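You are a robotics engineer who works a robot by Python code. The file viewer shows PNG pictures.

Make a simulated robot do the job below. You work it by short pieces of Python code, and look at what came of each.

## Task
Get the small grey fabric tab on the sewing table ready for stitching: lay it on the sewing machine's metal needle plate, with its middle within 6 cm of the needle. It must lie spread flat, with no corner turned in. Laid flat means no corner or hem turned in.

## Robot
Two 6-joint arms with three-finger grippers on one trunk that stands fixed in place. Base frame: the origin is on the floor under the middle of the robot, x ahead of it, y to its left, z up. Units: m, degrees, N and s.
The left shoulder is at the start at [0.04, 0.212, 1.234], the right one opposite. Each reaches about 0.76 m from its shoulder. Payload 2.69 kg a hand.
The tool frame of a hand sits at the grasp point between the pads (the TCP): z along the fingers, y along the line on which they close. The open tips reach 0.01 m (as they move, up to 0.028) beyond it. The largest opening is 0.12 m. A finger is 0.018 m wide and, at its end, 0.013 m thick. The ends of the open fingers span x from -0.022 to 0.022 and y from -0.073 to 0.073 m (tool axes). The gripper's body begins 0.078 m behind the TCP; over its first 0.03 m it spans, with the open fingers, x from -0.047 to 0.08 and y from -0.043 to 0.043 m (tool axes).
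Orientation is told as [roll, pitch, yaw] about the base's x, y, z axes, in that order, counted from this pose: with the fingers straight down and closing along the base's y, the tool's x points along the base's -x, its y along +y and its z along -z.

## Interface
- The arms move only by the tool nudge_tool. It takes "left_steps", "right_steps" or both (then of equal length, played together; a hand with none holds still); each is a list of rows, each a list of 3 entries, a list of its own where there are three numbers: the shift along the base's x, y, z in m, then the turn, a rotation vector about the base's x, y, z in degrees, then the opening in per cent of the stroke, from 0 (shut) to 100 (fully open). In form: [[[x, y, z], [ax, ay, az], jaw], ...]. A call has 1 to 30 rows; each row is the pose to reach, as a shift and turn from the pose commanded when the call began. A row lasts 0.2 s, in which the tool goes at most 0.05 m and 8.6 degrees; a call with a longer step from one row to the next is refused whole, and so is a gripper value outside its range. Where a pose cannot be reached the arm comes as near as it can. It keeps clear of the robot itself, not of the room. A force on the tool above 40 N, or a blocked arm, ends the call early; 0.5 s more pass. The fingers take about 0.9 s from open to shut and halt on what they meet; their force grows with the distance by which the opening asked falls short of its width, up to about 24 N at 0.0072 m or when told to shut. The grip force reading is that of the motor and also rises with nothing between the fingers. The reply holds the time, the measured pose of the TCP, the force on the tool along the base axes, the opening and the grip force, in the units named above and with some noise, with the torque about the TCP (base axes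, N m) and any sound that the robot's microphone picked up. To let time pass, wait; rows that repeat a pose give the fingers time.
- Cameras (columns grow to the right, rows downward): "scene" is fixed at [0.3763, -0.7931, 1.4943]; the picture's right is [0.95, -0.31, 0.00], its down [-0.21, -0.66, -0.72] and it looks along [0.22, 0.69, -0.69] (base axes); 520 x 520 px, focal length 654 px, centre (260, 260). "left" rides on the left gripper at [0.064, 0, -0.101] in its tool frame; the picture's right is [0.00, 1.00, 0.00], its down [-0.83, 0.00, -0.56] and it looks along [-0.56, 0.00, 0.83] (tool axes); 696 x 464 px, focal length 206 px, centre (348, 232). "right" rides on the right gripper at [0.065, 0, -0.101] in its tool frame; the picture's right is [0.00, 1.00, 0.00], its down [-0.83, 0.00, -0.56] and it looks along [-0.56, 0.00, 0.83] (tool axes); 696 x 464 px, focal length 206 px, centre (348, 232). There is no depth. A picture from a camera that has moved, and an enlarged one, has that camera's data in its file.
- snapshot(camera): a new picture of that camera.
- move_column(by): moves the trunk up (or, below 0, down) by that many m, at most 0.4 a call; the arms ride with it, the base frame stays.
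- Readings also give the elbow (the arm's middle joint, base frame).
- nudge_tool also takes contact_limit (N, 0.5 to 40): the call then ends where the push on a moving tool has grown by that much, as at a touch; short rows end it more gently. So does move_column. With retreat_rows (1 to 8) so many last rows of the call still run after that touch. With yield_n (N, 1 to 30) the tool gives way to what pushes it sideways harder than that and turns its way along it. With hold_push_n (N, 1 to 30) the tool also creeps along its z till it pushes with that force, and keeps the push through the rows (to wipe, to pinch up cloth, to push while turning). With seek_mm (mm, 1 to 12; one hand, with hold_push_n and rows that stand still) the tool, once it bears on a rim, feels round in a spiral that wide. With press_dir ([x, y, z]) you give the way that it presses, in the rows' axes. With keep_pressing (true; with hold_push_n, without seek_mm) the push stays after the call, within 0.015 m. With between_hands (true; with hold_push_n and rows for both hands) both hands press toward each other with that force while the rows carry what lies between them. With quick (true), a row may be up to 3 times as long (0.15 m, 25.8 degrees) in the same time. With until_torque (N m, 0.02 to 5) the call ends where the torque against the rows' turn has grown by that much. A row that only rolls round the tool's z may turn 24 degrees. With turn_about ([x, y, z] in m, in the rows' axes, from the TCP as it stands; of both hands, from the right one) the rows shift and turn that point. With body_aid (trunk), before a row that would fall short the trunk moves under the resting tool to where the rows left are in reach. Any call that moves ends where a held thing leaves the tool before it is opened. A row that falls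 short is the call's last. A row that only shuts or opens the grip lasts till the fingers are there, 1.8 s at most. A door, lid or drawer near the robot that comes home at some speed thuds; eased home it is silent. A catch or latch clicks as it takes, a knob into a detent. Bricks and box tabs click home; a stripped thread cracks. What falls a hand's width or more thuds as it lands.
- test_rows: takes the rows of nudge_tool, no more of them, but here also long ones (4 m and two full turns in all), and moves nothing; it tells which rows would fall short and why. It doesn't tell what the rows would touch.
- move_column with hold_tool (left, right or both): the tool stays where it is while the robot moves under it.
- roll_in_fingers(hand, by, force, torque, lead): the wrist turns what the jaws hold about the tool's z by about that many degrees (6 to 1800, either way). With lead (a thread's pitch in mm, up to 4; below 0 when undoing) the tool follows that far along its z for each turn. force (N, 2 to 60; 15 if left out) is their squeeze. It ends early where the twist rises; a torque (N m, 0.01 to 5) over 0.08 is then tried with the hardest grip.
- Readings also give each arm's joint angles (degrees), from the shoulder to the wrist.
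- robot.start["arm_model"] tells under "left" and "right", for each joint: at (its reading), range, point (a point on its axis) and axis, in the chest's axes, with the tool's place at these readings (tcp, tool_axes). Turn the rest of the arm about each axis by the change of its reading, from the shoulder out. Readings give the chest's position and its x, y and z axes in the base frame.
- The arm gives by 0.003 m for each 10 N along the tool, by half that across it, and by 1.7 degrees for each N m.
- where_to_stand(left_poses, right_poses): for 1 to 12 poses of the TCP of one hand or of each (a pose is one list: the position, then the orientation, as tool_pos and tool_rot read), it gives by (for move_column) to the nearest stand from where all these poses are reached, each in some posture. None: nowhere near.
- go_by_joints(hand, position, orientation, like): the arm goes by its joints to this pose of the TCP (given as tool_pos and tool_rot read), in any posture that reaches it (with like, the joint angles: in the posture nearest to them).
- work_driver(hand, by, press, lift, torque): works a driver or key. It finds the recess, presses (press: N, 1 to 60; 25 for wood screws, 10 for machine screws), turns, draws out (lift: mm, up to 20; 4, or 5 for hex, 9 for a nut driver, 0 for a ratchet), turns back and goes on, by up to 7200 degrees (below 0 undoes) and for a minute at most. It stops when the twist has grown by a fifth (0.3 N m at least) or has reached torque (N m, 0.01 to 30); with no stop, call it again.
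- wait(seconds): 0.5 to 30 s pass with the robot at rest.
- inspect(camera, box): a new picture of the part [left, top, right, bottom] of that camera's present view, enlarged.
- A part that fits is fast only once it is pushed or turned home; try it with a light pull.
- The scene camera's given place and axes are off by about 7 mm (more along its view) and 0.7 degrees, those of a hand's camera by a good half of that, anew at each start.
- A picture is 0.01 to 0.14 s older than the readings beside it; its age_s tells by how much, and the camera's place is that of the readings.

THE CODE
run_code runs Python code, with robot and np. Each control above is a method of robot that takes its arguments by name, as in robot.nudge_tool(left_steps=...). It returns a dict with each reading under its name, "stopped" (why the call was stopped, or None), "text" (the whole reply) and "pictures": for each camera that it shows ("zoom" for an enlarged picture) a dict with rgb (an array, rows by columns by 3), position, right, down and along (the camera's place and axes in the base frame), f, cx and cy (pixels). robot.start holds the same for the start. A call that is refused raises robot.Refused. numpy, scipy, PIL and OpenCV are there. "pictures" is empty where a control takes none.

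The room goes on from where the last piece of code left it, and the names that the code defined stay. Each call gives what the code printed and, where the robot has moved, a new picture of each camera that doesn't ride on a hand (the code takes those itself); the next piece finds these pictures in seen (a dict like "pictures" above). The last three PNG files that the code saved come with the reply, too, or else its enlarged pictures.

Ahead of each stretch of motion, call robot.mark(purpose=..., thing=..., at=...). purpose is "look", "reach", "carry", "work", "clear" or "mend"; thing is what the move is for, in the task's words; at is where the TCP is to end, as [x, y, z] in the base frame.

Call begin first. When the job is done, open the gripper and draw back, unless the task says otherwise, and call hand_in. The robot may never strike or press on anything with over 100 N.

Request:
begin()

```text
The code runs in /workdir/runs/start0.
time_s: 0.0
left_tool_pos: [0.5515, 0.2117, 1.0021]
left_tool_rot: [0.0, 0.0, -0.1]
left_wrist_force: [-0.1, 0.3, 0.5]
left_torque: [0.01, 0.01, 0.01]
left_grip_width: 0.1201
left_gripper_force: 0.0
left_joint angles: [68.2, 0.0, 0.0, 46.0, 0.0, -114.2, 0.0]
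left_elbow: [0.3199, 0.2118, 1.1513]
right_tool_pos: [0.3338, -0.3227, 1.0862]
right_tool_rot: [0.2, -0.2, 0.0]
right_wrist_force: [0.7, 0.3, -0.6]
right_torque: [0.03, 0.01, 0.04]
right_grip_width: 0.1203
right_gripper_force: 0.1
right_joint angles: [-20.1, 146.7, 0.0, 118.8, 135.5, -47.0, 21.0]
right_elbow: [0.1505, -0.3718, 1.4539]
trunk travel left (down, up): [-0.361, 0.136]
chest position: [0.0011, -0.0, 1.2335]
chest axes: [[1.0, -0.0002, -0.0002], [0.0002, 1.0, 0.0001], [0.0002, -0.0001, 1.0]]
at 0 s; pictures: scene
```

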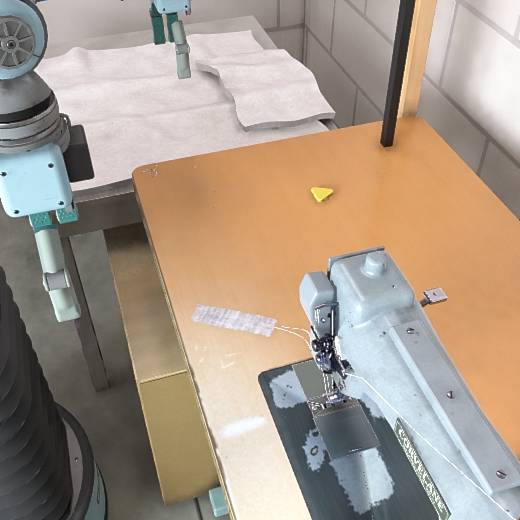

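```python
from PIL import Image
import json
print(robot.start.keys())
print(robot.start['arm_model'])
def save(p,name,scale=1):
    im=Image.fromarray(p['rgb'].astype(np.uint8))
    if scale!=1: im=im.resize((int(im.width*scale),int(im.height*scale)),Image.LANCZOS)
    im.save(name)
def info(p):
    return {k:(np.round(v,4).tolist() if k!='rgb' else v.shape) for k,v in p.items()}
S0=robot.start['pictures']['scene']; print(info(S0))
z=robot.inspect(camera='scene',box=[170,260,400,490])['pictures']['zoom']; print(info(z)); save(z,'z.png')
L0=robot.snapshot(camera='left')['pictures']['left'];R0=robot.snapshot(camera='right')['pictures']['right']
print(info(L0),info(R0))
save(L0,'l.png',1.5);save(R0,'r.png',1.5)
```

```text
dict_keys(['stopped', 'text', 'time_s', 'left_tool_pos', 'left_tool_rot', 'left_wrist_force', 'left_torque', 'left_grip_width', 'left_gripper_force', 'left_joint angles', 'left_elbow', 'right_tool_pos', 'right_tool_rot', 'right_wrist_force', 'right_torque', 'right_grip_width', 'right_gripper_force', 'right_joint angles', 'right_elbow', 'trunk travel left (down, up)', 'chest position', 'chest axes', 'pictures', 'arm_model'])
{'left': {'at': [68.18, -0.01, 0.0, 45.99, -0.03, -114.17, -0.05], 'range': [[-66.0, 170.0], [-23.0, 147.0], [0.0, 0.0], [2.0, 144.0], [-164.0, 164.0], [-115.0, 115.0], [-172.0, 172.0]], 'point': [[0.0397, 0.1475, 0.0001], [0.0397, 0.2122, 0.0001], [0.1214, 0.2121, -0.0326], [0.3222, 0.2121, -0.0831], [0.4033, 0.2121, -0.077], [0.5515, 0.2121, -0.0105], [0.5515, 0.2121, -0.0655]], 'axis': [[0.0, -1.0, 0.0001], [0.3715, 0.0001, 0.9284], [0.0, 0.0, 0.0], [-0.0002, -1.0, 0.0001], [-0.9123, 0.0001, -0.4096], [0.0001, -1.0, -0.0004], [-0.0002, -0.0004, 1.0]], 'slides': [False, False, False, False, False, False, False], 'tcp': [0.5515, 0.2122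, -0.2309], 'tool_axes': [[-1.0, 0.0007, -0.0002], [0.0007, 1.0, 0.0004], [0.0002, 0.0004, -1.0]]}, 'right': {'at': [-20.14, 146.68, 0.0, 118.77, 135.53, -47.03, 20.99], 'range': [[-66.0, 170.0], [-23.0, 147.0], [0.0, 0.0], [2.0, 144.0], [-164.0, 164.0], [-115.0, 115.0], [-172.0, 172.0]], 'point': [[0.0397, -0.1473, 0.0001], [0.0397, -0.212, 0.0001], [0.065, -0.2603, 0.0691], [0.1501, -0.373, 0.2206], [0.2219, -0.3661, 0.1831], [0.3331, -0.3232, 0.0728], [0.3332, -0.323, 0.0178]], 'axis': [[0.0, -1.0, 0.0001], [-0.9389, 0.0, 0.3442], [0.0, 0.0, 0.0], [0.1891, 0.8356, 0.5157], [0.6846, 0.2644, -0.6793], [0.3582, -0.9336, -0.0024], [0.0021, 0.0033, -1.0]], 'slides': [False, False, False, False, False, False, False], 'tcp': [0.3336, -0.3224, -0.1476], 'tool_axes': [[-1.0, 0.0, -0.0021], [0.0, 1.0, 0.0033], [0.0021, 0.0033, -1.0]]}}
{'position': [0.3763, -0.7931, 1.4943], 'right': [0.9521, -0.3058, 0.0], 'down': [-0.2114, -0.6581, -0.7226], 'along': [0.221, 0.688, -0.6912], 'f': 654.1, 'cx': 260.0, 'cy': 260.0, 'age_s': 0.028, 'rgb': (520, 520, 3)}
{'position': [0.3763, -0.7931, 1.4943], 'right': [0.9521, -0.3058, 0.0], 'down': [-0.2114, -0.6581, -0.7226], 'along': [0.221, 0.688, -0.6912], 'f': 1478.8, 'cx': 203.5, 'cy': 0.0, 'age_s': 0.028, 'rgb': (520, 520, 3)}
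{'position': [0.4872, 0.2122, 1.1015], 'right': [0.0053, 1.0, 0.0008], 'down': [0.8309, -0.0049, 0.5564], 'along': [0.5563, -0.0023, -0.8309], 'f': 205.7, 'cx': 348.0, 'cy': 232.0, 'age_s': 0.028, 'rgb': (464, 696, 3)} {'position': [0.2704, -0.323, 1.1866], 'right': [-0.005, 1.0, 0.0034], 'down': [0.8294, 0.0022, 0.5586], 'along': [0.5586, 0.0056, -0.8294], 'f': 205.7, 'cx': 348.0, 'cy': 232.0, 'age_s': 0.046, 'rgb': (464, 696, 3)}
at 0 s; pictures: z.png, l.png, r.png
```

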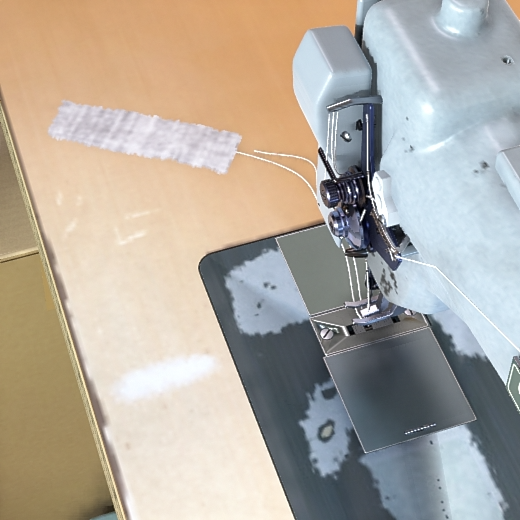

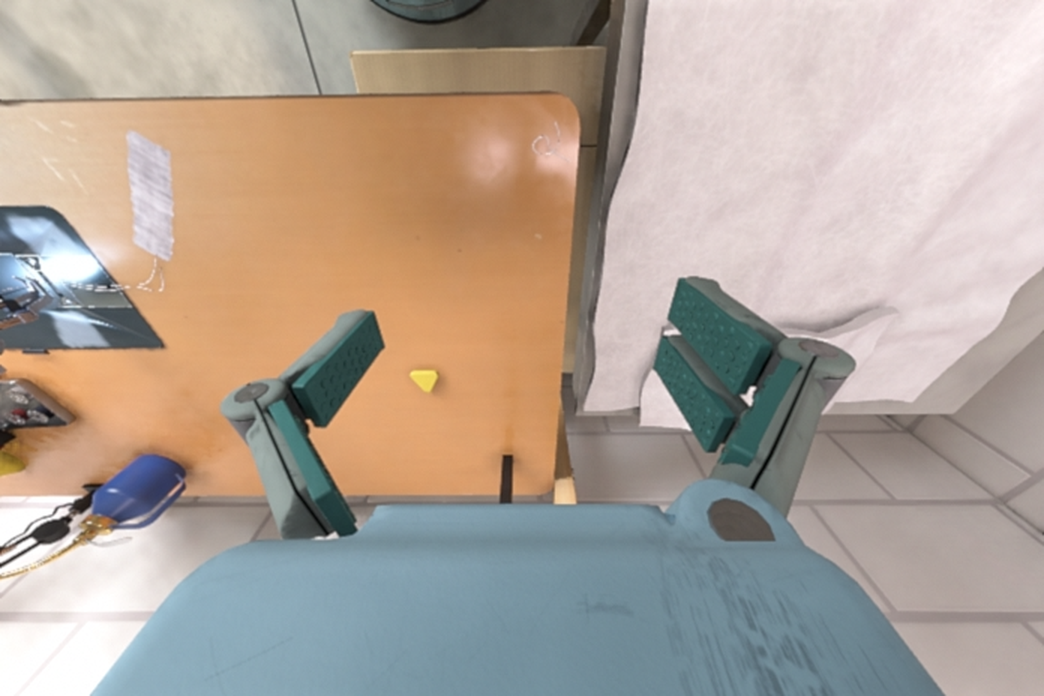

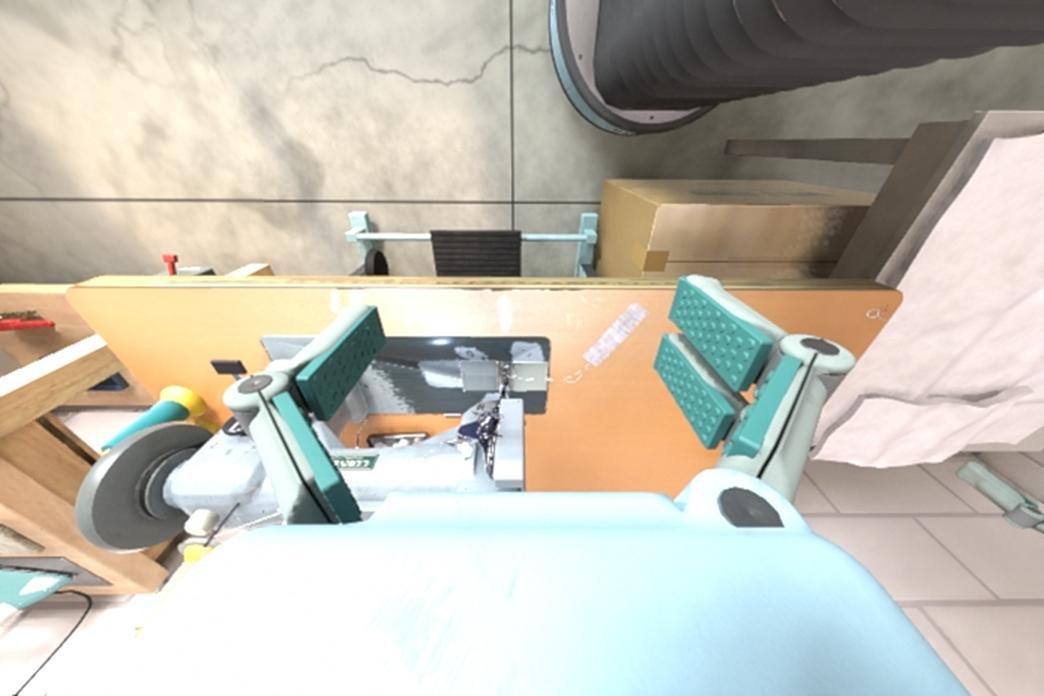

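```python
zA=robot.inspect(camera='scene',box=[280,345,390,465])['pictures']['zoom']; print(info(zA)); save(zA,'a.png',1.8)
zB=robot.inspect(camera='right',box=[290,190,440,300])['pictures']['zoom']; print(info(zB)); save(zB,'b.png',1.6)
zC=robot.inspect(camera='left',box=[0,70,170,250])['pictures']['zoom']; print(info(zC)); save(zC,'c.png',1.6)
```

```text
{'position': [0.3763, -0.7931, 1.4943], 'right': [0.9521, -0.3058, 0.0], 'down': [-0.2114, -0.6581, -0.7226], 'along': [0.221, 0.688, -0.6912], 'f': 2834.4, 'cx': -65.0, 'cy': -368.3, 'age_s': 0.028, 'rgb': (520, 520, 3)}
{'position': [0.2704, -0.323, 1.1866], 'right': [-0.005, 1.0, 0.0034], 'down': [0.8294, 0.0022, 0.5586], 'along': [0.5586, 0.0056, -0.8294], 'f': 867.8, 'cx': 276.3, 'cy': 177.2, 'age_s': 0.046, 'rgb': (464, 696, 3)}
{'position': [0.4872, 0.2122, 1.1015], 'right': [0.0053, 1.0, 0.0008], 'down': [0.8309, -0.0049, 0.5564], 'along': [0.5563, -0.0023, -0.8309], 'f': 530.3, 'cx': 897.1, 'cy': 417.6, 'age_s': 0.028, 'rgb': (464, 696, 3)}
at 0 s; pictures: a.png, b.png, c.png
```

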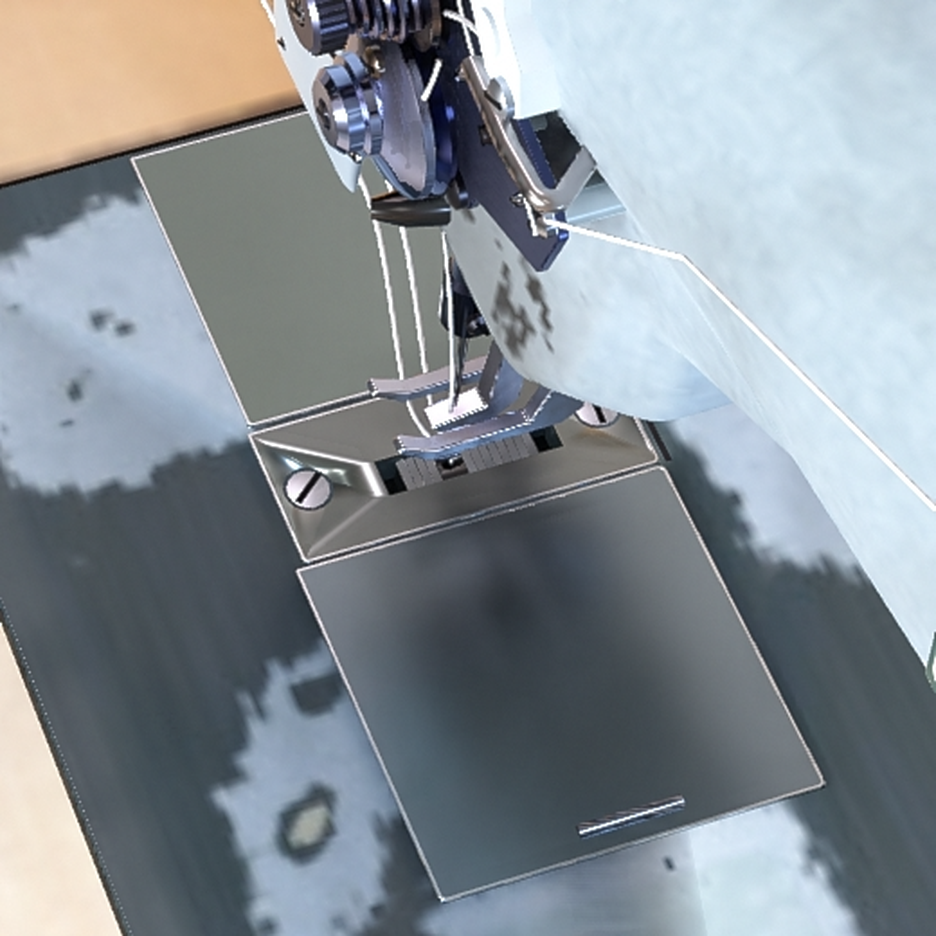

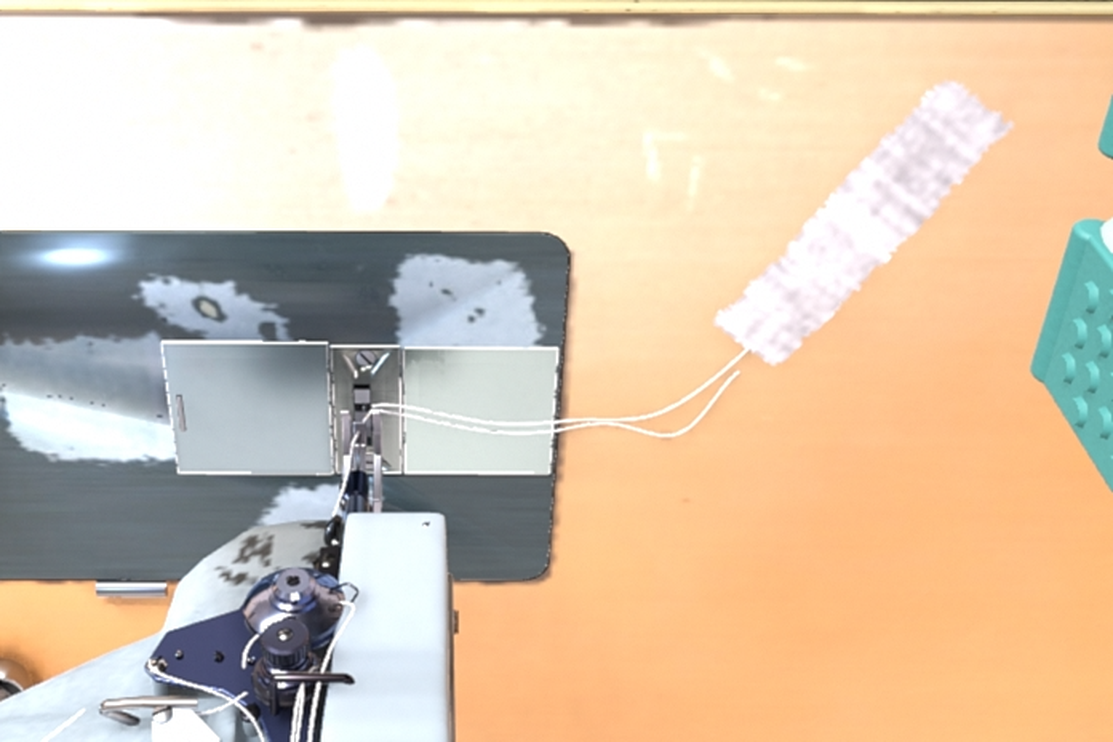

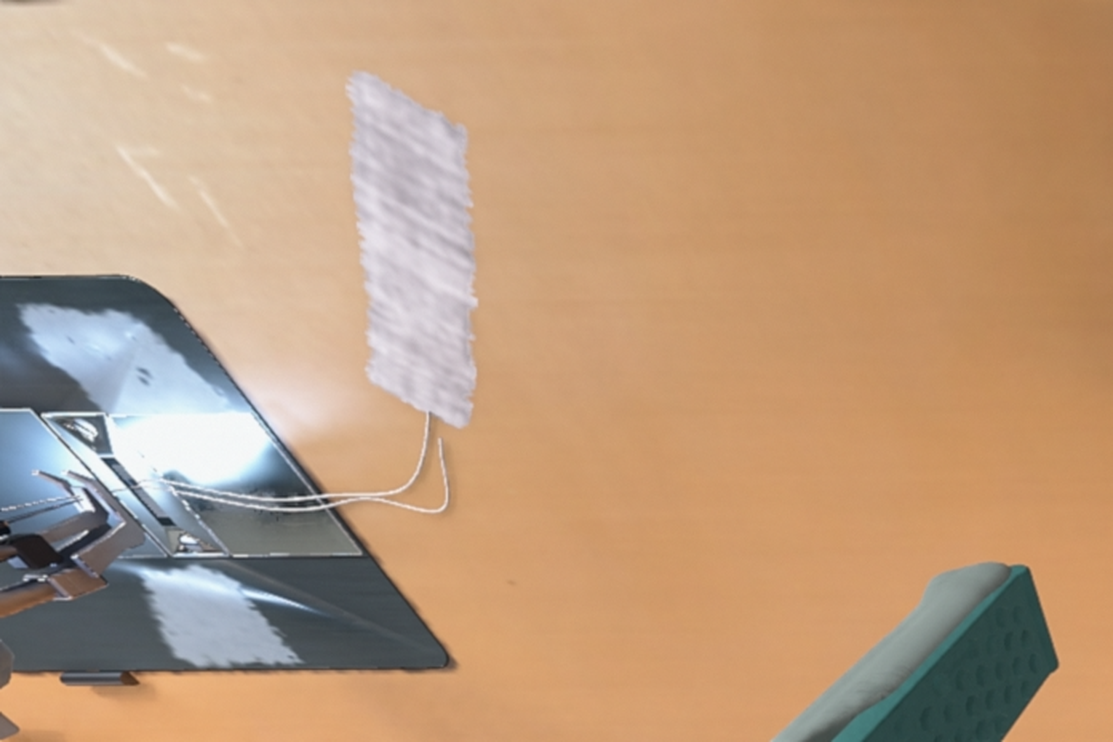

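```python
def ray(p,u,v,s=1):
    u=(u+0.0)/s; v=(v+0.0)/s
    d=np.array(p['along'])+np.array(p['right'])*(u-p['cx'])/p['f']+np.array(p['down'])*(v-p['cy'])/p['f']
    return np.array(p['position']),d/np.linalg.norm(d)
def tri(rs):
    A=np.zeros((3,3));b=np.zeros(3)
    for o,d in rs:
        M=np.eye(3)-np.outer(d,d);A+=M;b+=M@o
    x=np.linalg.solve(A,b)
    return np.round(x,4),[round(float(np.linalg.norm(np.cross(x-o,d))),4) for o,d in rs]
def onz(r,z):
    o,d=r; return o+d*(z-o[2])/d[2]
def proj(p,X,s=1):
    d=np.array(X)-np.array(p['position']); a=d@np.array(p['along'])
    return np.array([p['cx']+p['f']*(d@np.array(p['right']))/a,p['cy']+p['f']*(d@np.array(p['down']))/a])*s
pts={
'tab near -y':[(z,48,136,1),(zB,943,80,1.6),(zC,350,72,1.6)],
'tab near +y':[(z,63,100,1),(zB,1012,124,1.6),(zC,467,127,1.6)],
'tab far -y':[(z,226,173,1),(zB,714,320,1.6),(zC,367,377,1.6)],
'tab far +y':[(z,242,134,1),(zB,775,365,1.6),(zC,470,429,1.6)],
'Lplate near +y':[(zA,131,158,1.8),(zB,558,349,1.6),(zC,250,414,1.6)],
'np near +y':[(zA,250,432,1.8),(zB,401,347,1.6),(zC,104,414,1.6)],
'np near -y':[(zA,305,562,1.8),(zB,332,346,1.6),(zC,42,413,1.6)],
'np far -y':[(zA,660,462,1.8),(zB,335,473,1.6),(zC,172,556,1.6)],
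'Rplate near -y':[(zA,443,900,1.8),(zB,162,342,1.6)],
'Rplate far -y':[(zA,824,785,1.8),(zB,178,473,1.6)],
'Lplate far +y':[(zB,550,474,1.6),(zC,361,554,1.6)],
'screw':[(zA,308,489,1.8),(zB,366,358,1.6)],
'hole':[(zA,452,463,1.8),(zB,364,407,1.6)],
'chalk':[(S0,321,192,1),(L0,424,378,1.5)],
}
for k,v in pts.items(): print(k,tri([ray(*a) for a in v]))
```

```text
tab near -y (array([ 0.4765, -0.1496,  0.7552]), [0.0012, 0.0002, 0.001])
tab near +y (array([ 0.4931, -0.1214,  0.7548]), [0.0007, 0.0007, 0.0003])
tab far -y (array([ 0.5773, -0.2156,  0.7548]), [0.0004, 0.0007, 0.0005])
tab far +y (array([ 0.5983, -0.1883,  0.7549]), [0.0013, 0.0017, 0.0009])
Lplate near +y (array([ 0.591 , -0.2741,  0.7547]), [0.0012, 0.0011, 0.0007])
np near +y (array([ 0.5907, -0.3348,  0.7541]), [0.0012, 0.0011, 0.0008])
np near -y (array([ 0.5906, -0.3614,  0.7534]), [0.0012, 0.0014, 0.0009])
np far -y (array([ 0.6554, -0.3621,  0.7538]), [0.0015, 0.0019, 0.0012])
Rplate near -y (array([ 0.5869, -0.4274,  0.7572]), [0.0, 0.0])
Rplate far -y (array([ 0.6528, -0.4277,  0.7581]), [0.0, 0.0])
Lplate far +y (array([ 0.6559, -0.2748,  0.7538]), [0.0008, 0.0008])
screw (array([ 0.5944, -0.3494,  0.757 ]), [0.0002, 0.0002])
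hole (array([ 0.6202, -0.351 ,  0.7551]), [0.0002, 0.0002])
chalk (array([0.7687, 0.0715, 0.7609]), [0.0023, 0.0023])
at 0 s; pictures: none, as the robot has not moved
```

```python
zD=robot.inspect(camera='scene',box=[280,240,420,420])['pictures']['zoom']; save(zD,'a.png',2)
zE=robot.inspect(camera='right',box=[285,235,375,330])['pictures']['zoom']; save(zE,'b.png',2)
zF=robot.inspect(camera='scene',box=[185,290,315,400])['pictures']['zoom']; save(zF,'c.png',2)
```

```text
at 0 s; pictures: a.png, b.png, c.png
```

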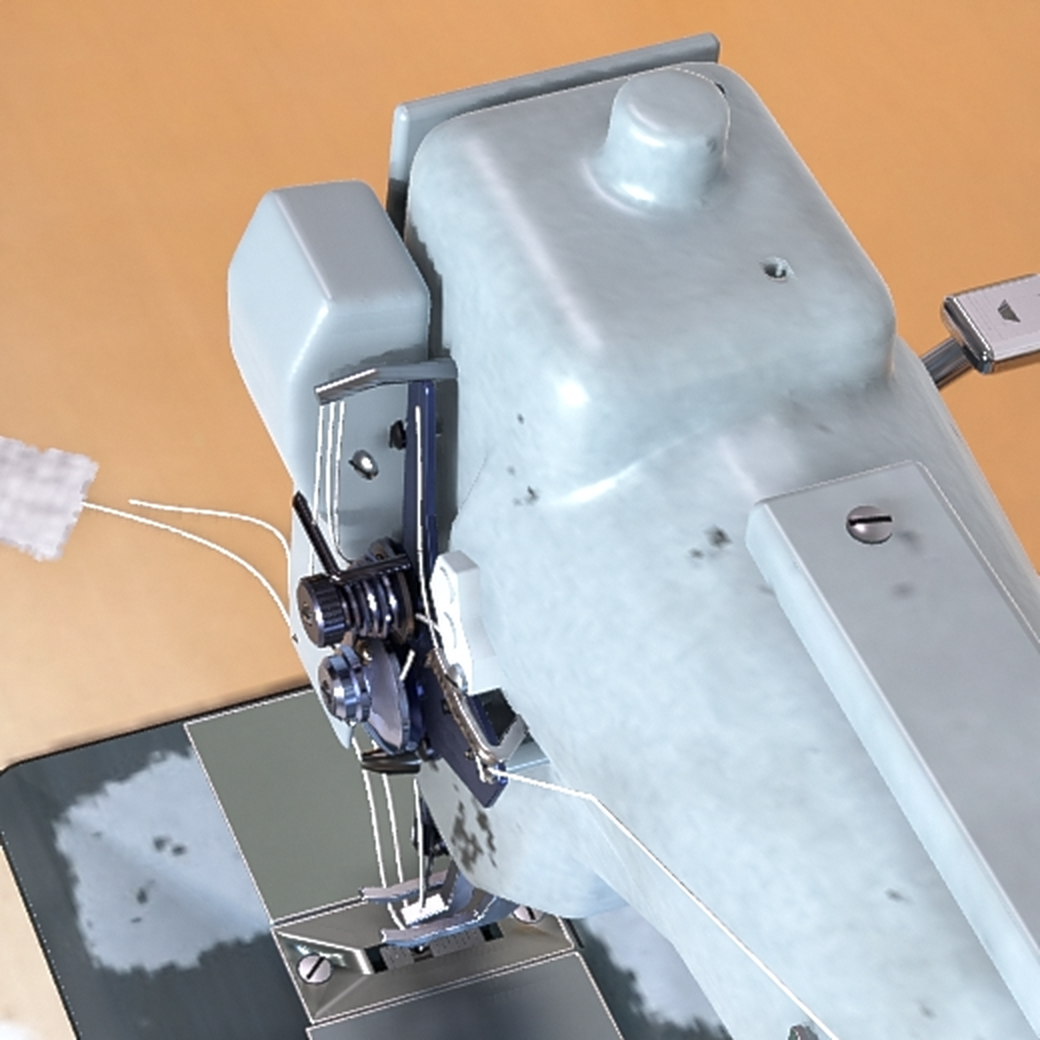

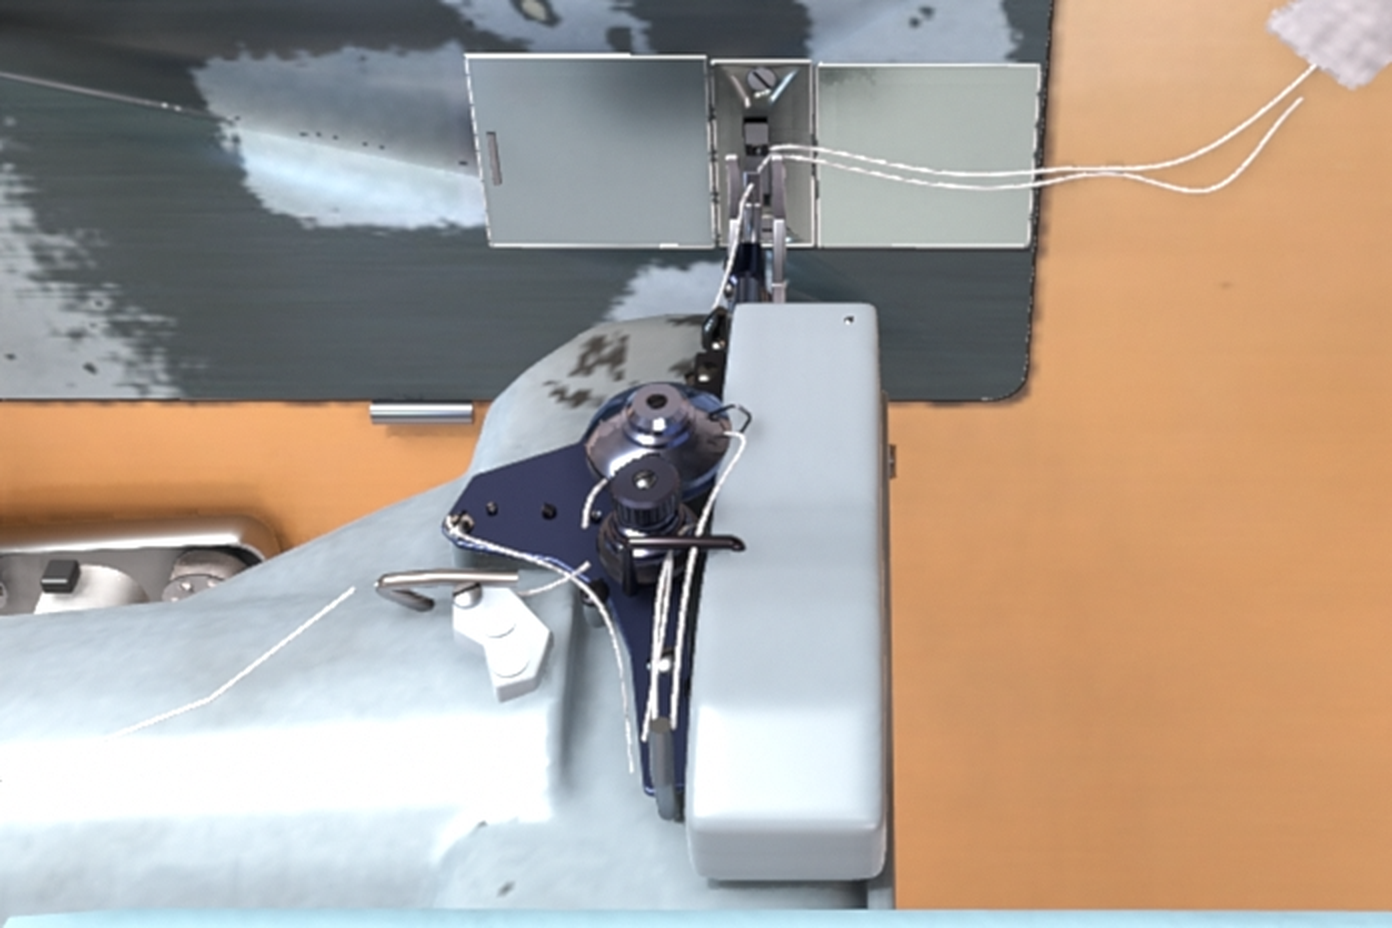

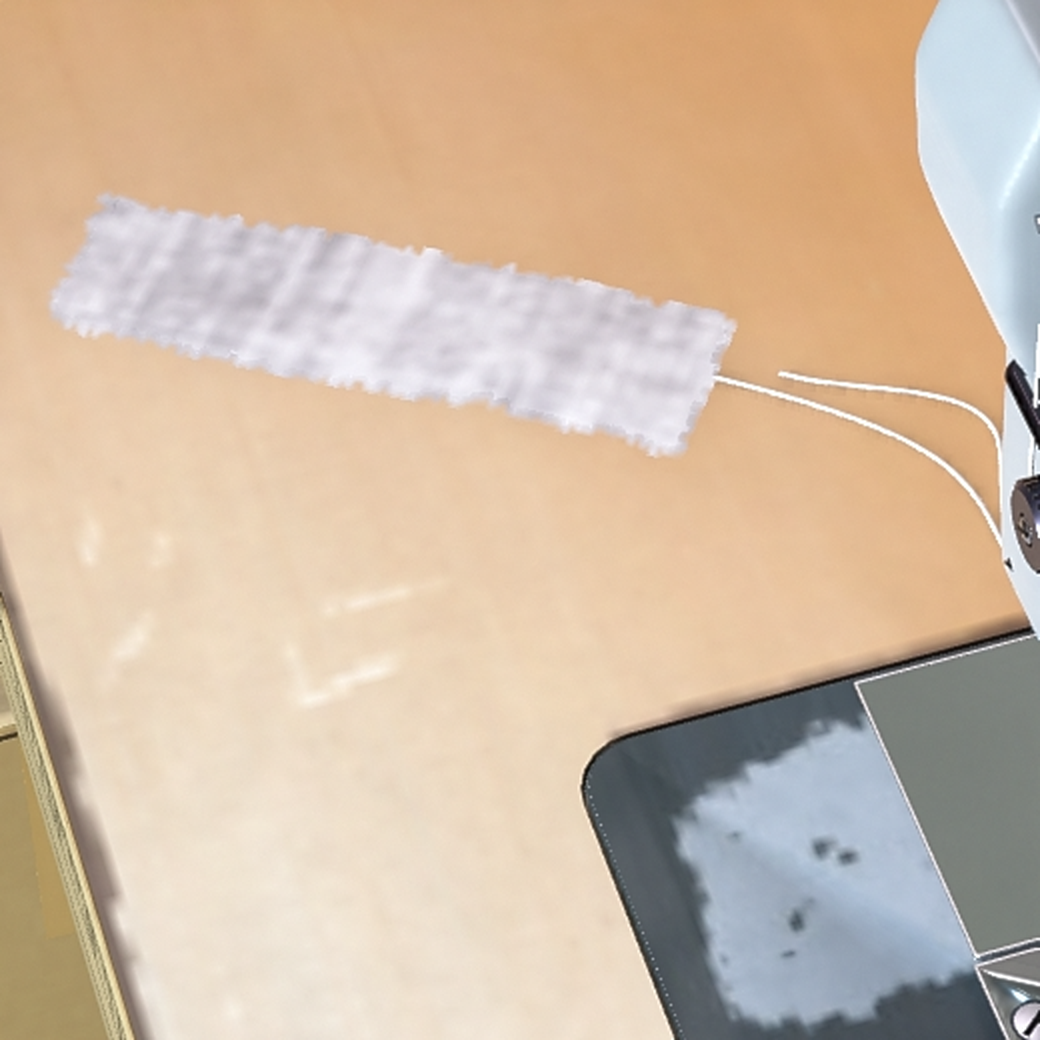

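```python
pts={
'upper knob':[(zD,307,612,2),(zE,644,479,2)],
'lower knob':[(zD,328,690,2),(zE,656,401,2)],
'lever tip':[(zD,298,496,2),(zE,741,545,2)],
'takeup tip':[(zD,318,392,2),(zE,659,722,2)],
'guard top front -y':[(zD,328,303,2),(zE,696,828,2)],
'guard top front +y':[(zD,272,192,2),(zE,880,828,2)],
'guard top back -y':[(zD,425,290,2),(zE,698,878,2)],
'guard bottom -y':[(zD,347,748,2),(zE,734,305,2)],
'guard screw':[(zD,296,638,2),(zE,850,320,2)],
'toe -y':[(zD,383,935,2),(zE,731,156,2),(zC,35,472,1.6)],
'toe +y':[(zD,361,893,2),(zE,778,156,2),(zC,68,472,1.6)],
'thread post':[(zD,490,770,2),(zE,455,523,2)],
'needle':[(zD,421,905,2),(zE,750,185,2)],
}
for k,v in pts.items(): print(k,tri([ray(*a) for a in v]))
for k,a in {'bed near':(zB,300,231,1.6),'bed +y':(zB,570,300,1.6),'table edge':(zB,400,14,1.6),'table edge2':(zB,1000,14,1.6)}.items(): print(k,onz(ray(*a),.754))
for k,a in {'bed near':(zF,640,940,2),'bed +y':(zF,800,686,2),'table edge':(zF,40,700,2),}.items(): print(k,onz(ray(*a),.754))
zG=robot.inspect(camera='left',box=[0,160,70,240])['pictures']['zoom']; save(zG,'a.png',2)
zH=robot.inspect(camera='scene',box=[300,370,370,440])['pictures']['zoom']; save(zH,'b.png',2)
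zI=robot.inspect(camera='scene',box=[0,110,160,340])['pictures']['zoom']; save(zI,'c.png',2)
```

```text
upper knob (array([ 0.5768, -0.3658,  0.9121]), [0.0002, 0.0002])
lower knob (array([ 0.5829, -0.3661,  0.8852]), [0.0002, 0.0002])
lever tip (array([ 0.5819, -0.3463,  0.9239]), [0.0005, 0.0005])
takeup tip (array([ 0.5786, -0.3581,  0.9668]), [0.0003, 0.0003])
guard top front -y (array([ 0.5825, -0.351 ,  0.9839]), [0.0005, 0.0005])
guard top front +y (array([ 0.5833, -0.3197,  0.9833]), [0.0007, 0.0007])
guard top back -y (array([ 0.6019, -0.3515,  0.9813]), [0.0003, 0.0003])
guard bottom -y (array([ 0.5953, -0.3522,  0.8431]), [0.0001, 0.0001])
guard screw (array([ 0.5938, -0.3254,  0.8492]), [0.0004, 0.0004])
toe -y (array([ 0.6087, -0.3559,  0.7718]), [0.0013, 0.0014, 0.001])
toe +y (array([ 0.6087, -0.3434,  0.7713]), [0.0016, 0.0015, 0.0012])
thread post (array([ 0.5988, -0.4069,  0.9045]), [0.0001, 0.0001])
needle (array([ 0.6177, -0.3521,  0.7744]), [0.0006, 0.0006])
bed near [ 0.53871126 -0.37222028  0.754     ]
bed +y [ 0.56915093 -0.27158199  0.754     ]
table edge [ 0.45385538 -0.33459227  0.754     ]
table edge2 [ 0.4531451  -0.13498919  0.754     ]
bed near [ 0.53772343 -0.31251361  0.754     ]
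bed +y [ 0.5808036  -0.27095196  0.754     ]
table edge [ 0.45341009 -0.2332135   0.754     ]
at 0 s; pictures: a.png, b.png, c.png
```

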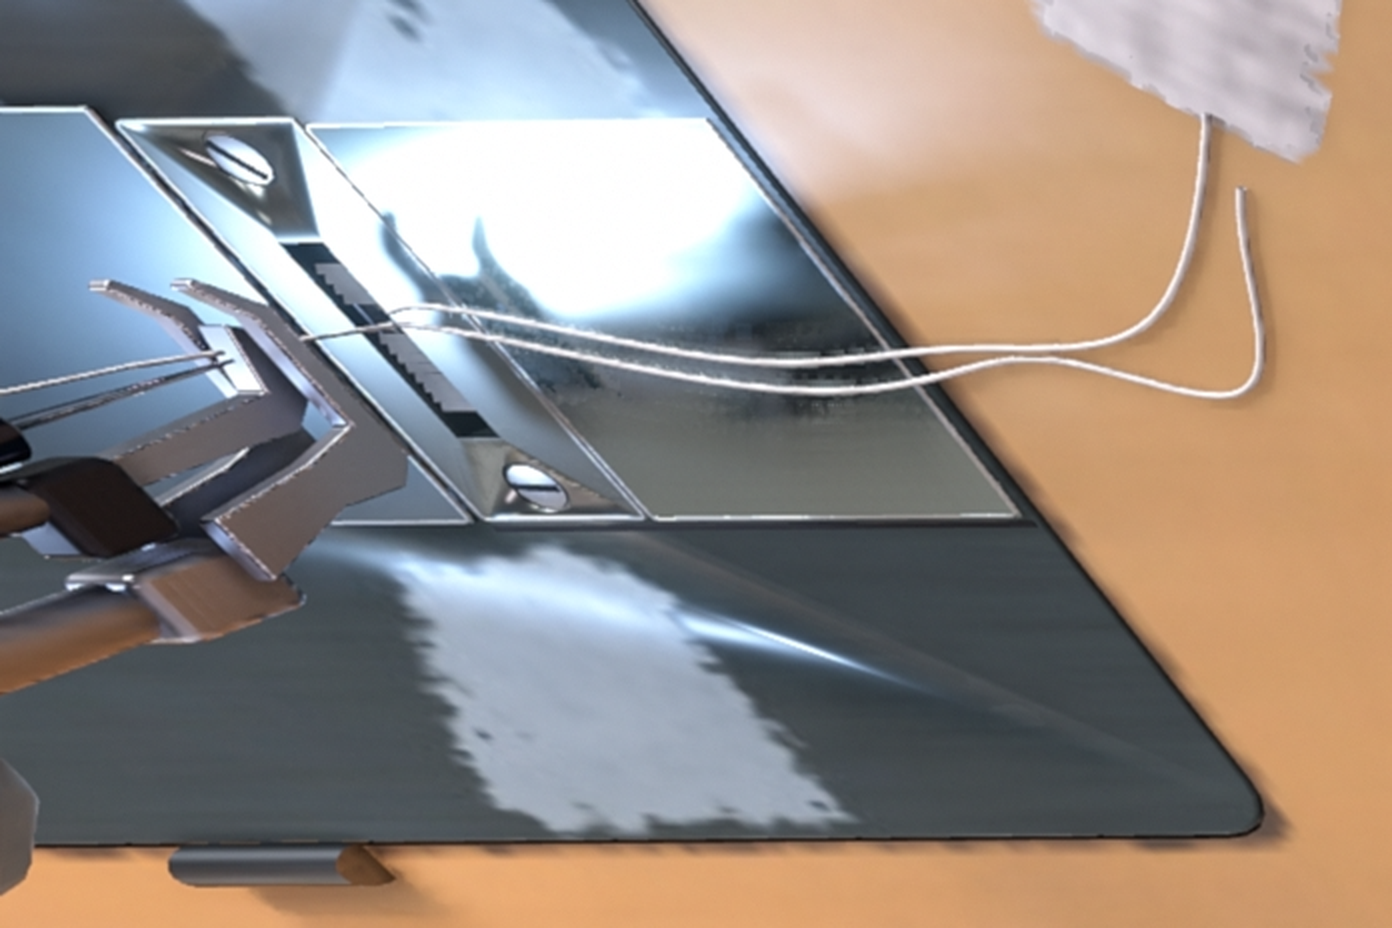

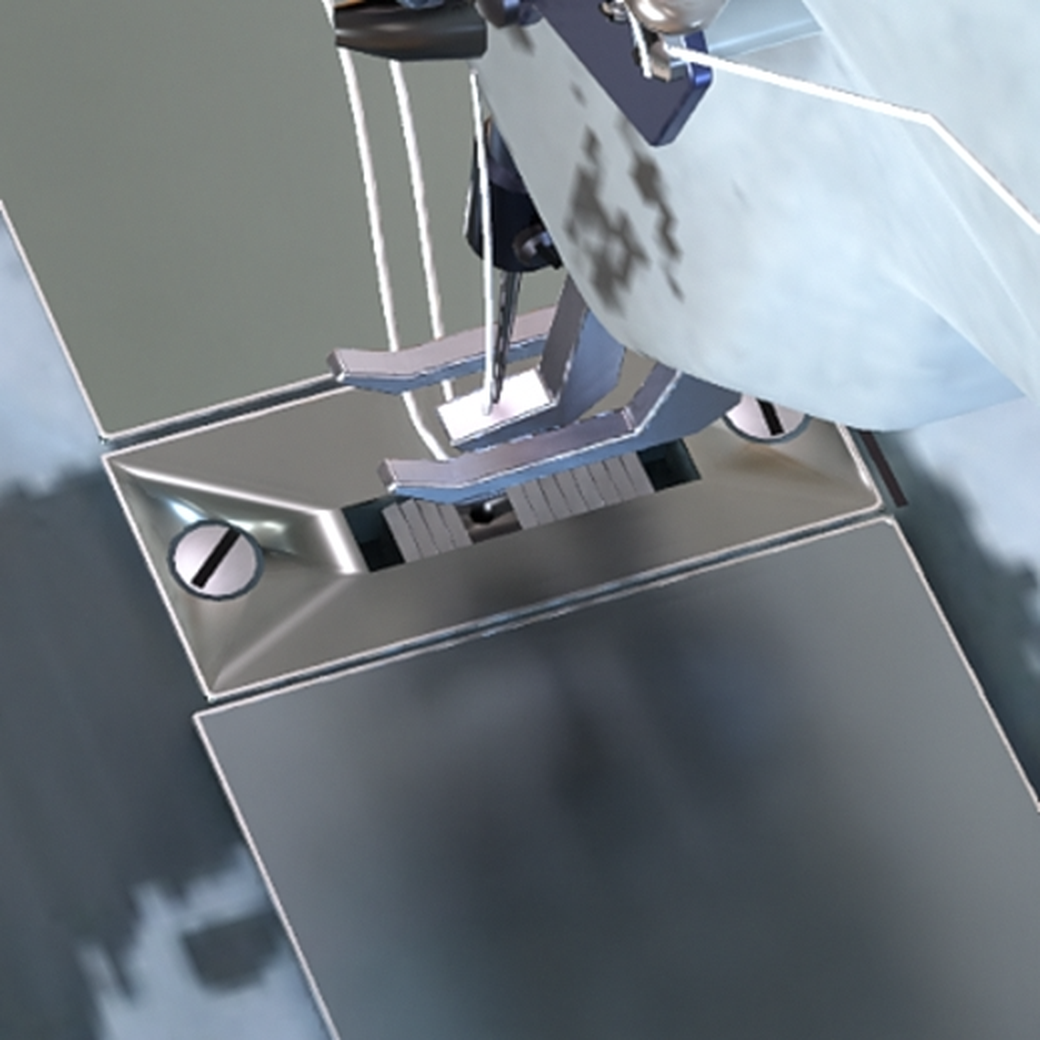

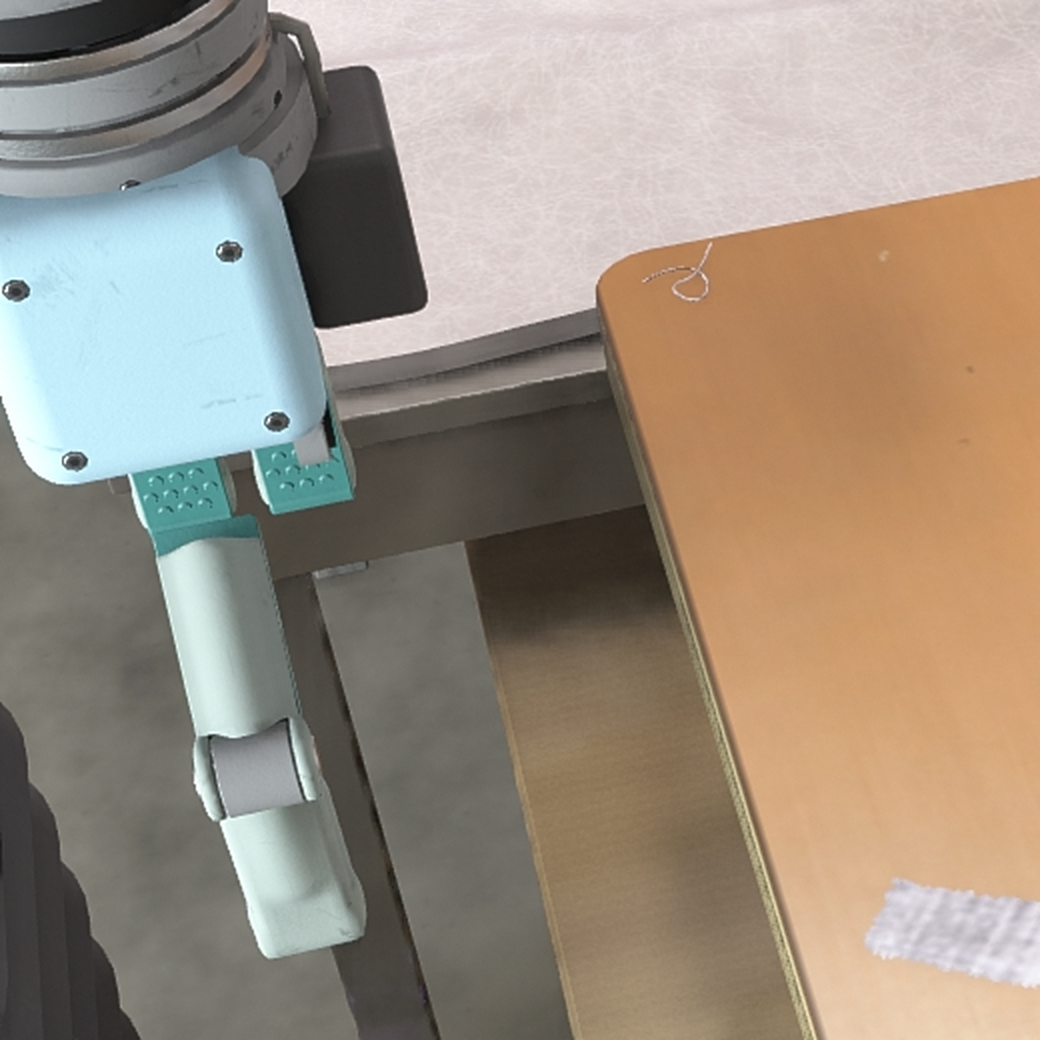

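```python
c=[0.545,-0.278,0.754]
for cam,p,n in [('left',L0,'a'),('right',R0,'b'),('scene',S0,'c')]:
    u,v=proj(p,c); print(u,v)
    q=robot.inspect(camera=cam,box=[int(u-22),int(v-14),int(u+22),int(v+22)])['pictures']['zoom']; save(q,n+'.png',1.6); globals()['q'+n]=q; print(info(q))
for yy in [-0.3227,-0.34,-0.355]:
    for nm,(u,v) in {'box bottom front':(427,305),'box bottom back':(320,326),'box top front':(378,70),'body front bottom':(330,420),'ring front':(315,130)}.items():
        o,d=ray(zI,u,v,2); P=o+d*(yy-o[1])/d[1]; print(yy,nm,np.round(P-np.array(robot.start['right_tool_pos']),3))
```

```text
34.88741697665057 140.70471075728835
{'position': [0.4872, 0.2122, 1.1015], 'right': [0.0053, 1.0, 0.0008], 'down': [0.8309, -0.0049, 0.5564], 'along': [0.5563, -0.0023, -0.8309], 'f': 2651.5, 'cx': 4395.1, 'cy': 1366.2, 'age_s': 0.028, 'rgb': (464, 696, 3)}
364.92195821575905 226.46127896620496
{'position': [0.2704, -0.323, 1.1866], 'right': [-0.005, 1.0, 0.0034], 'down': [0.8294, 0.0022, 0.5586], 'along': [0.5586, 0.0056, -0.8294], 'f': 2651.5, 'cx': 141.8, 'cy': 257.8, 'age_s': 0.046, 'rgb': (464, 696, 3)}
262.24583778621235 376.0612408219181
{'position': [0.3763, -0.7931, 1.4943], 'right': [0.9521, -0.3058, 0.0], 'down': [-0.2114, -0.6581, -0.7226], 'along': [0.221, 0.688, -0.6912], 'f': 7730.3, 'cx': 236.4, 'cy': -1158.2, 'age_s': 0.028, 'rgb': (520, 520, 3)}
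-0.3227 box bottom front [0.046 0.    0.075]
-0.3227 box bottom back [0.026 0.    0.075]
-0.3227 box top front [0.047 0.    0.126]
-0.3227 body front bottom [0.024 0.    0.053]
-0.3227 ring front [0.034 0.    0.117]
-0.34 box bottom front [ 0.046 -0.017  0.088]
-0.34 box bottom back [ 0.027 -0.017  0.087]
-0.34 box top front [ 0.046 -0.017  0.137]
-0.34 body front bottom [ 0.025 -0.017  0.066]
-0.34 ring front [ 0.034 -0.017  0.127]
-0.355 box bottom front [ 0.046 -0.032  0.098]
-0.355 box bottom back [ 0.028 -0.032  0.098]
-0.355 box top front [ 0.046 -0.032  0.146]
-0.355 body front bottom [ 0.025 -0.032  0.078]
-0.355 ring front [ 0.034 -0.032  0.137]
at 0 s; pictures: a.png, b.png, c.png
```

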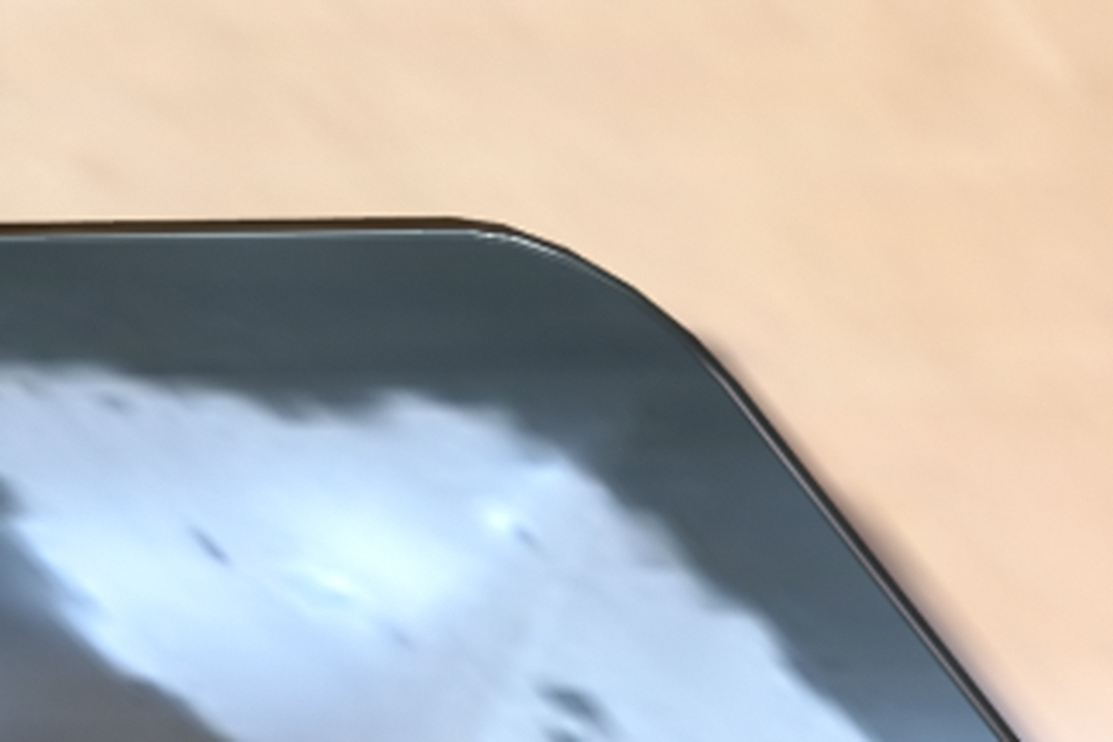

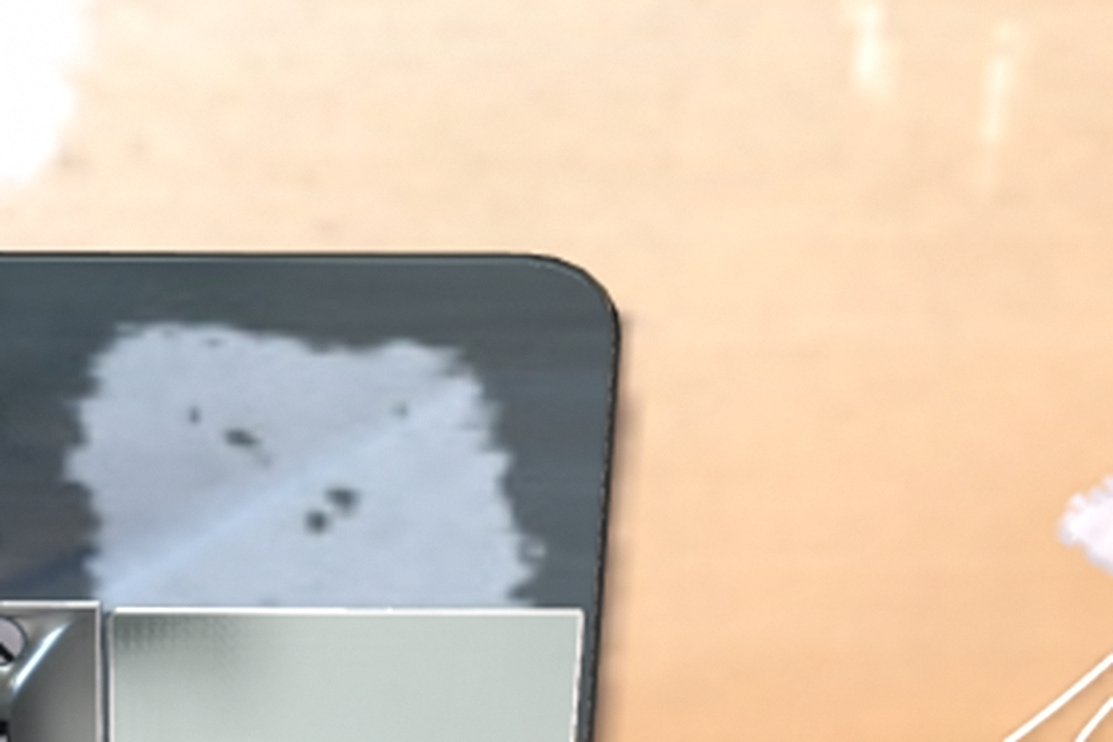

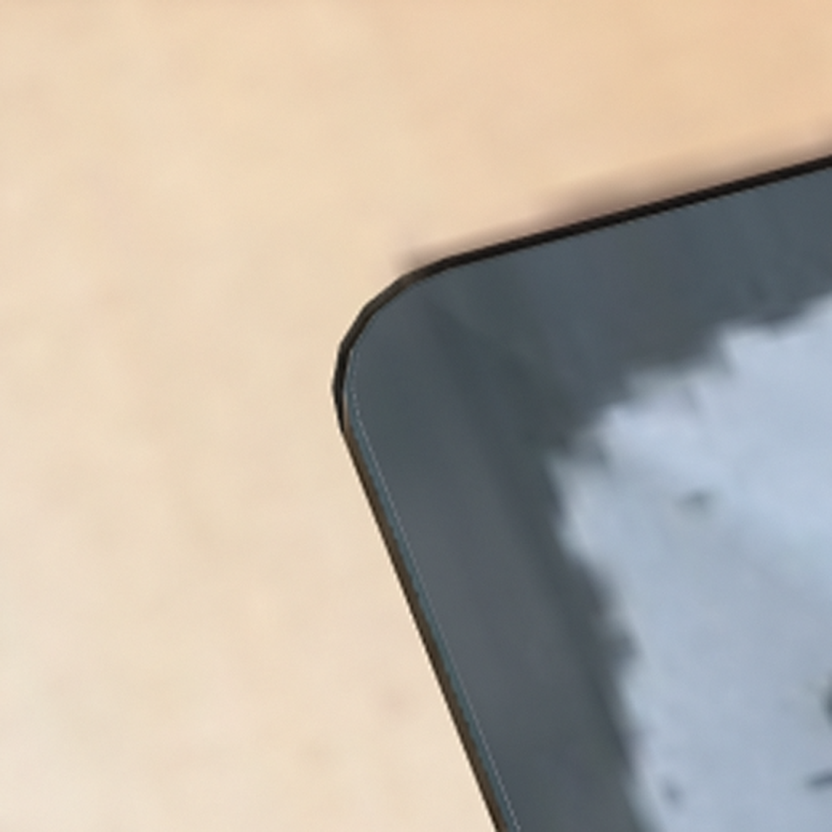

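```python
from scipy.spatial.transform import Rotation as Rot, Slerp
R00=np.diag([-1.,1,-1])
def Rrpy(r): return Rot.from_euler('xyz',r,degrees=True)
def ori(yaw,tilt=0,az=0):
    # tilt: fingers lean to point toward azimuth az
    ax=np.array([np.sin(np.radians(az)),-np.cos(np.radians(az)),0])
    return Rot.from_rotvec(ax*np.radians(tilt))*Rrpy([0,0,yaw])
def pose(p,R): return list(map(float,p))+list(map(float,R.as_euler('xyz',degrees=True)))
P=[pose([0.51,-0.152,0.83],ori(57)),pose([0.51,-0.152,0.78],ori(57)),pose([0.52,-0.25,0.78],ori(90)),pose([0.535,-0.29,0.78],ori(90,15)),pose([0.555,-0.349,0.785],ori(90,25)),pose([0.48,-0.349,0.88],ori(90,25))]
print(robot.where_to_stand(right_poses=P))
p0=np.array(robot.start['right_tool_pos']);r0=Rrpy(robot.start['right_tool_rot'])
rows=[[(np.array(q[:3])-p0).tolist(),(Rrpy(q[3:])*r0.inv()).as_rotvec(degrees=True).tolist(),20] for q in P]
print(robot.test_rows(right_steps=rows)['text'])
```

```text
{'stopped': None, 'text': 'by: -0.1', 'by': -0.1, 'pictures': {}}
right hand would fall short: row 1, 2, 3, 4, 5, 6 (row 1: joint 2 at its end (1 is at the shoulder); short by 0.352 m and 57.0 degrees; another posture of the arm reaches the last pose; with body_aid the robot looks for a place from which the rows are in reach)
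at 0 s; pictures: scene
```

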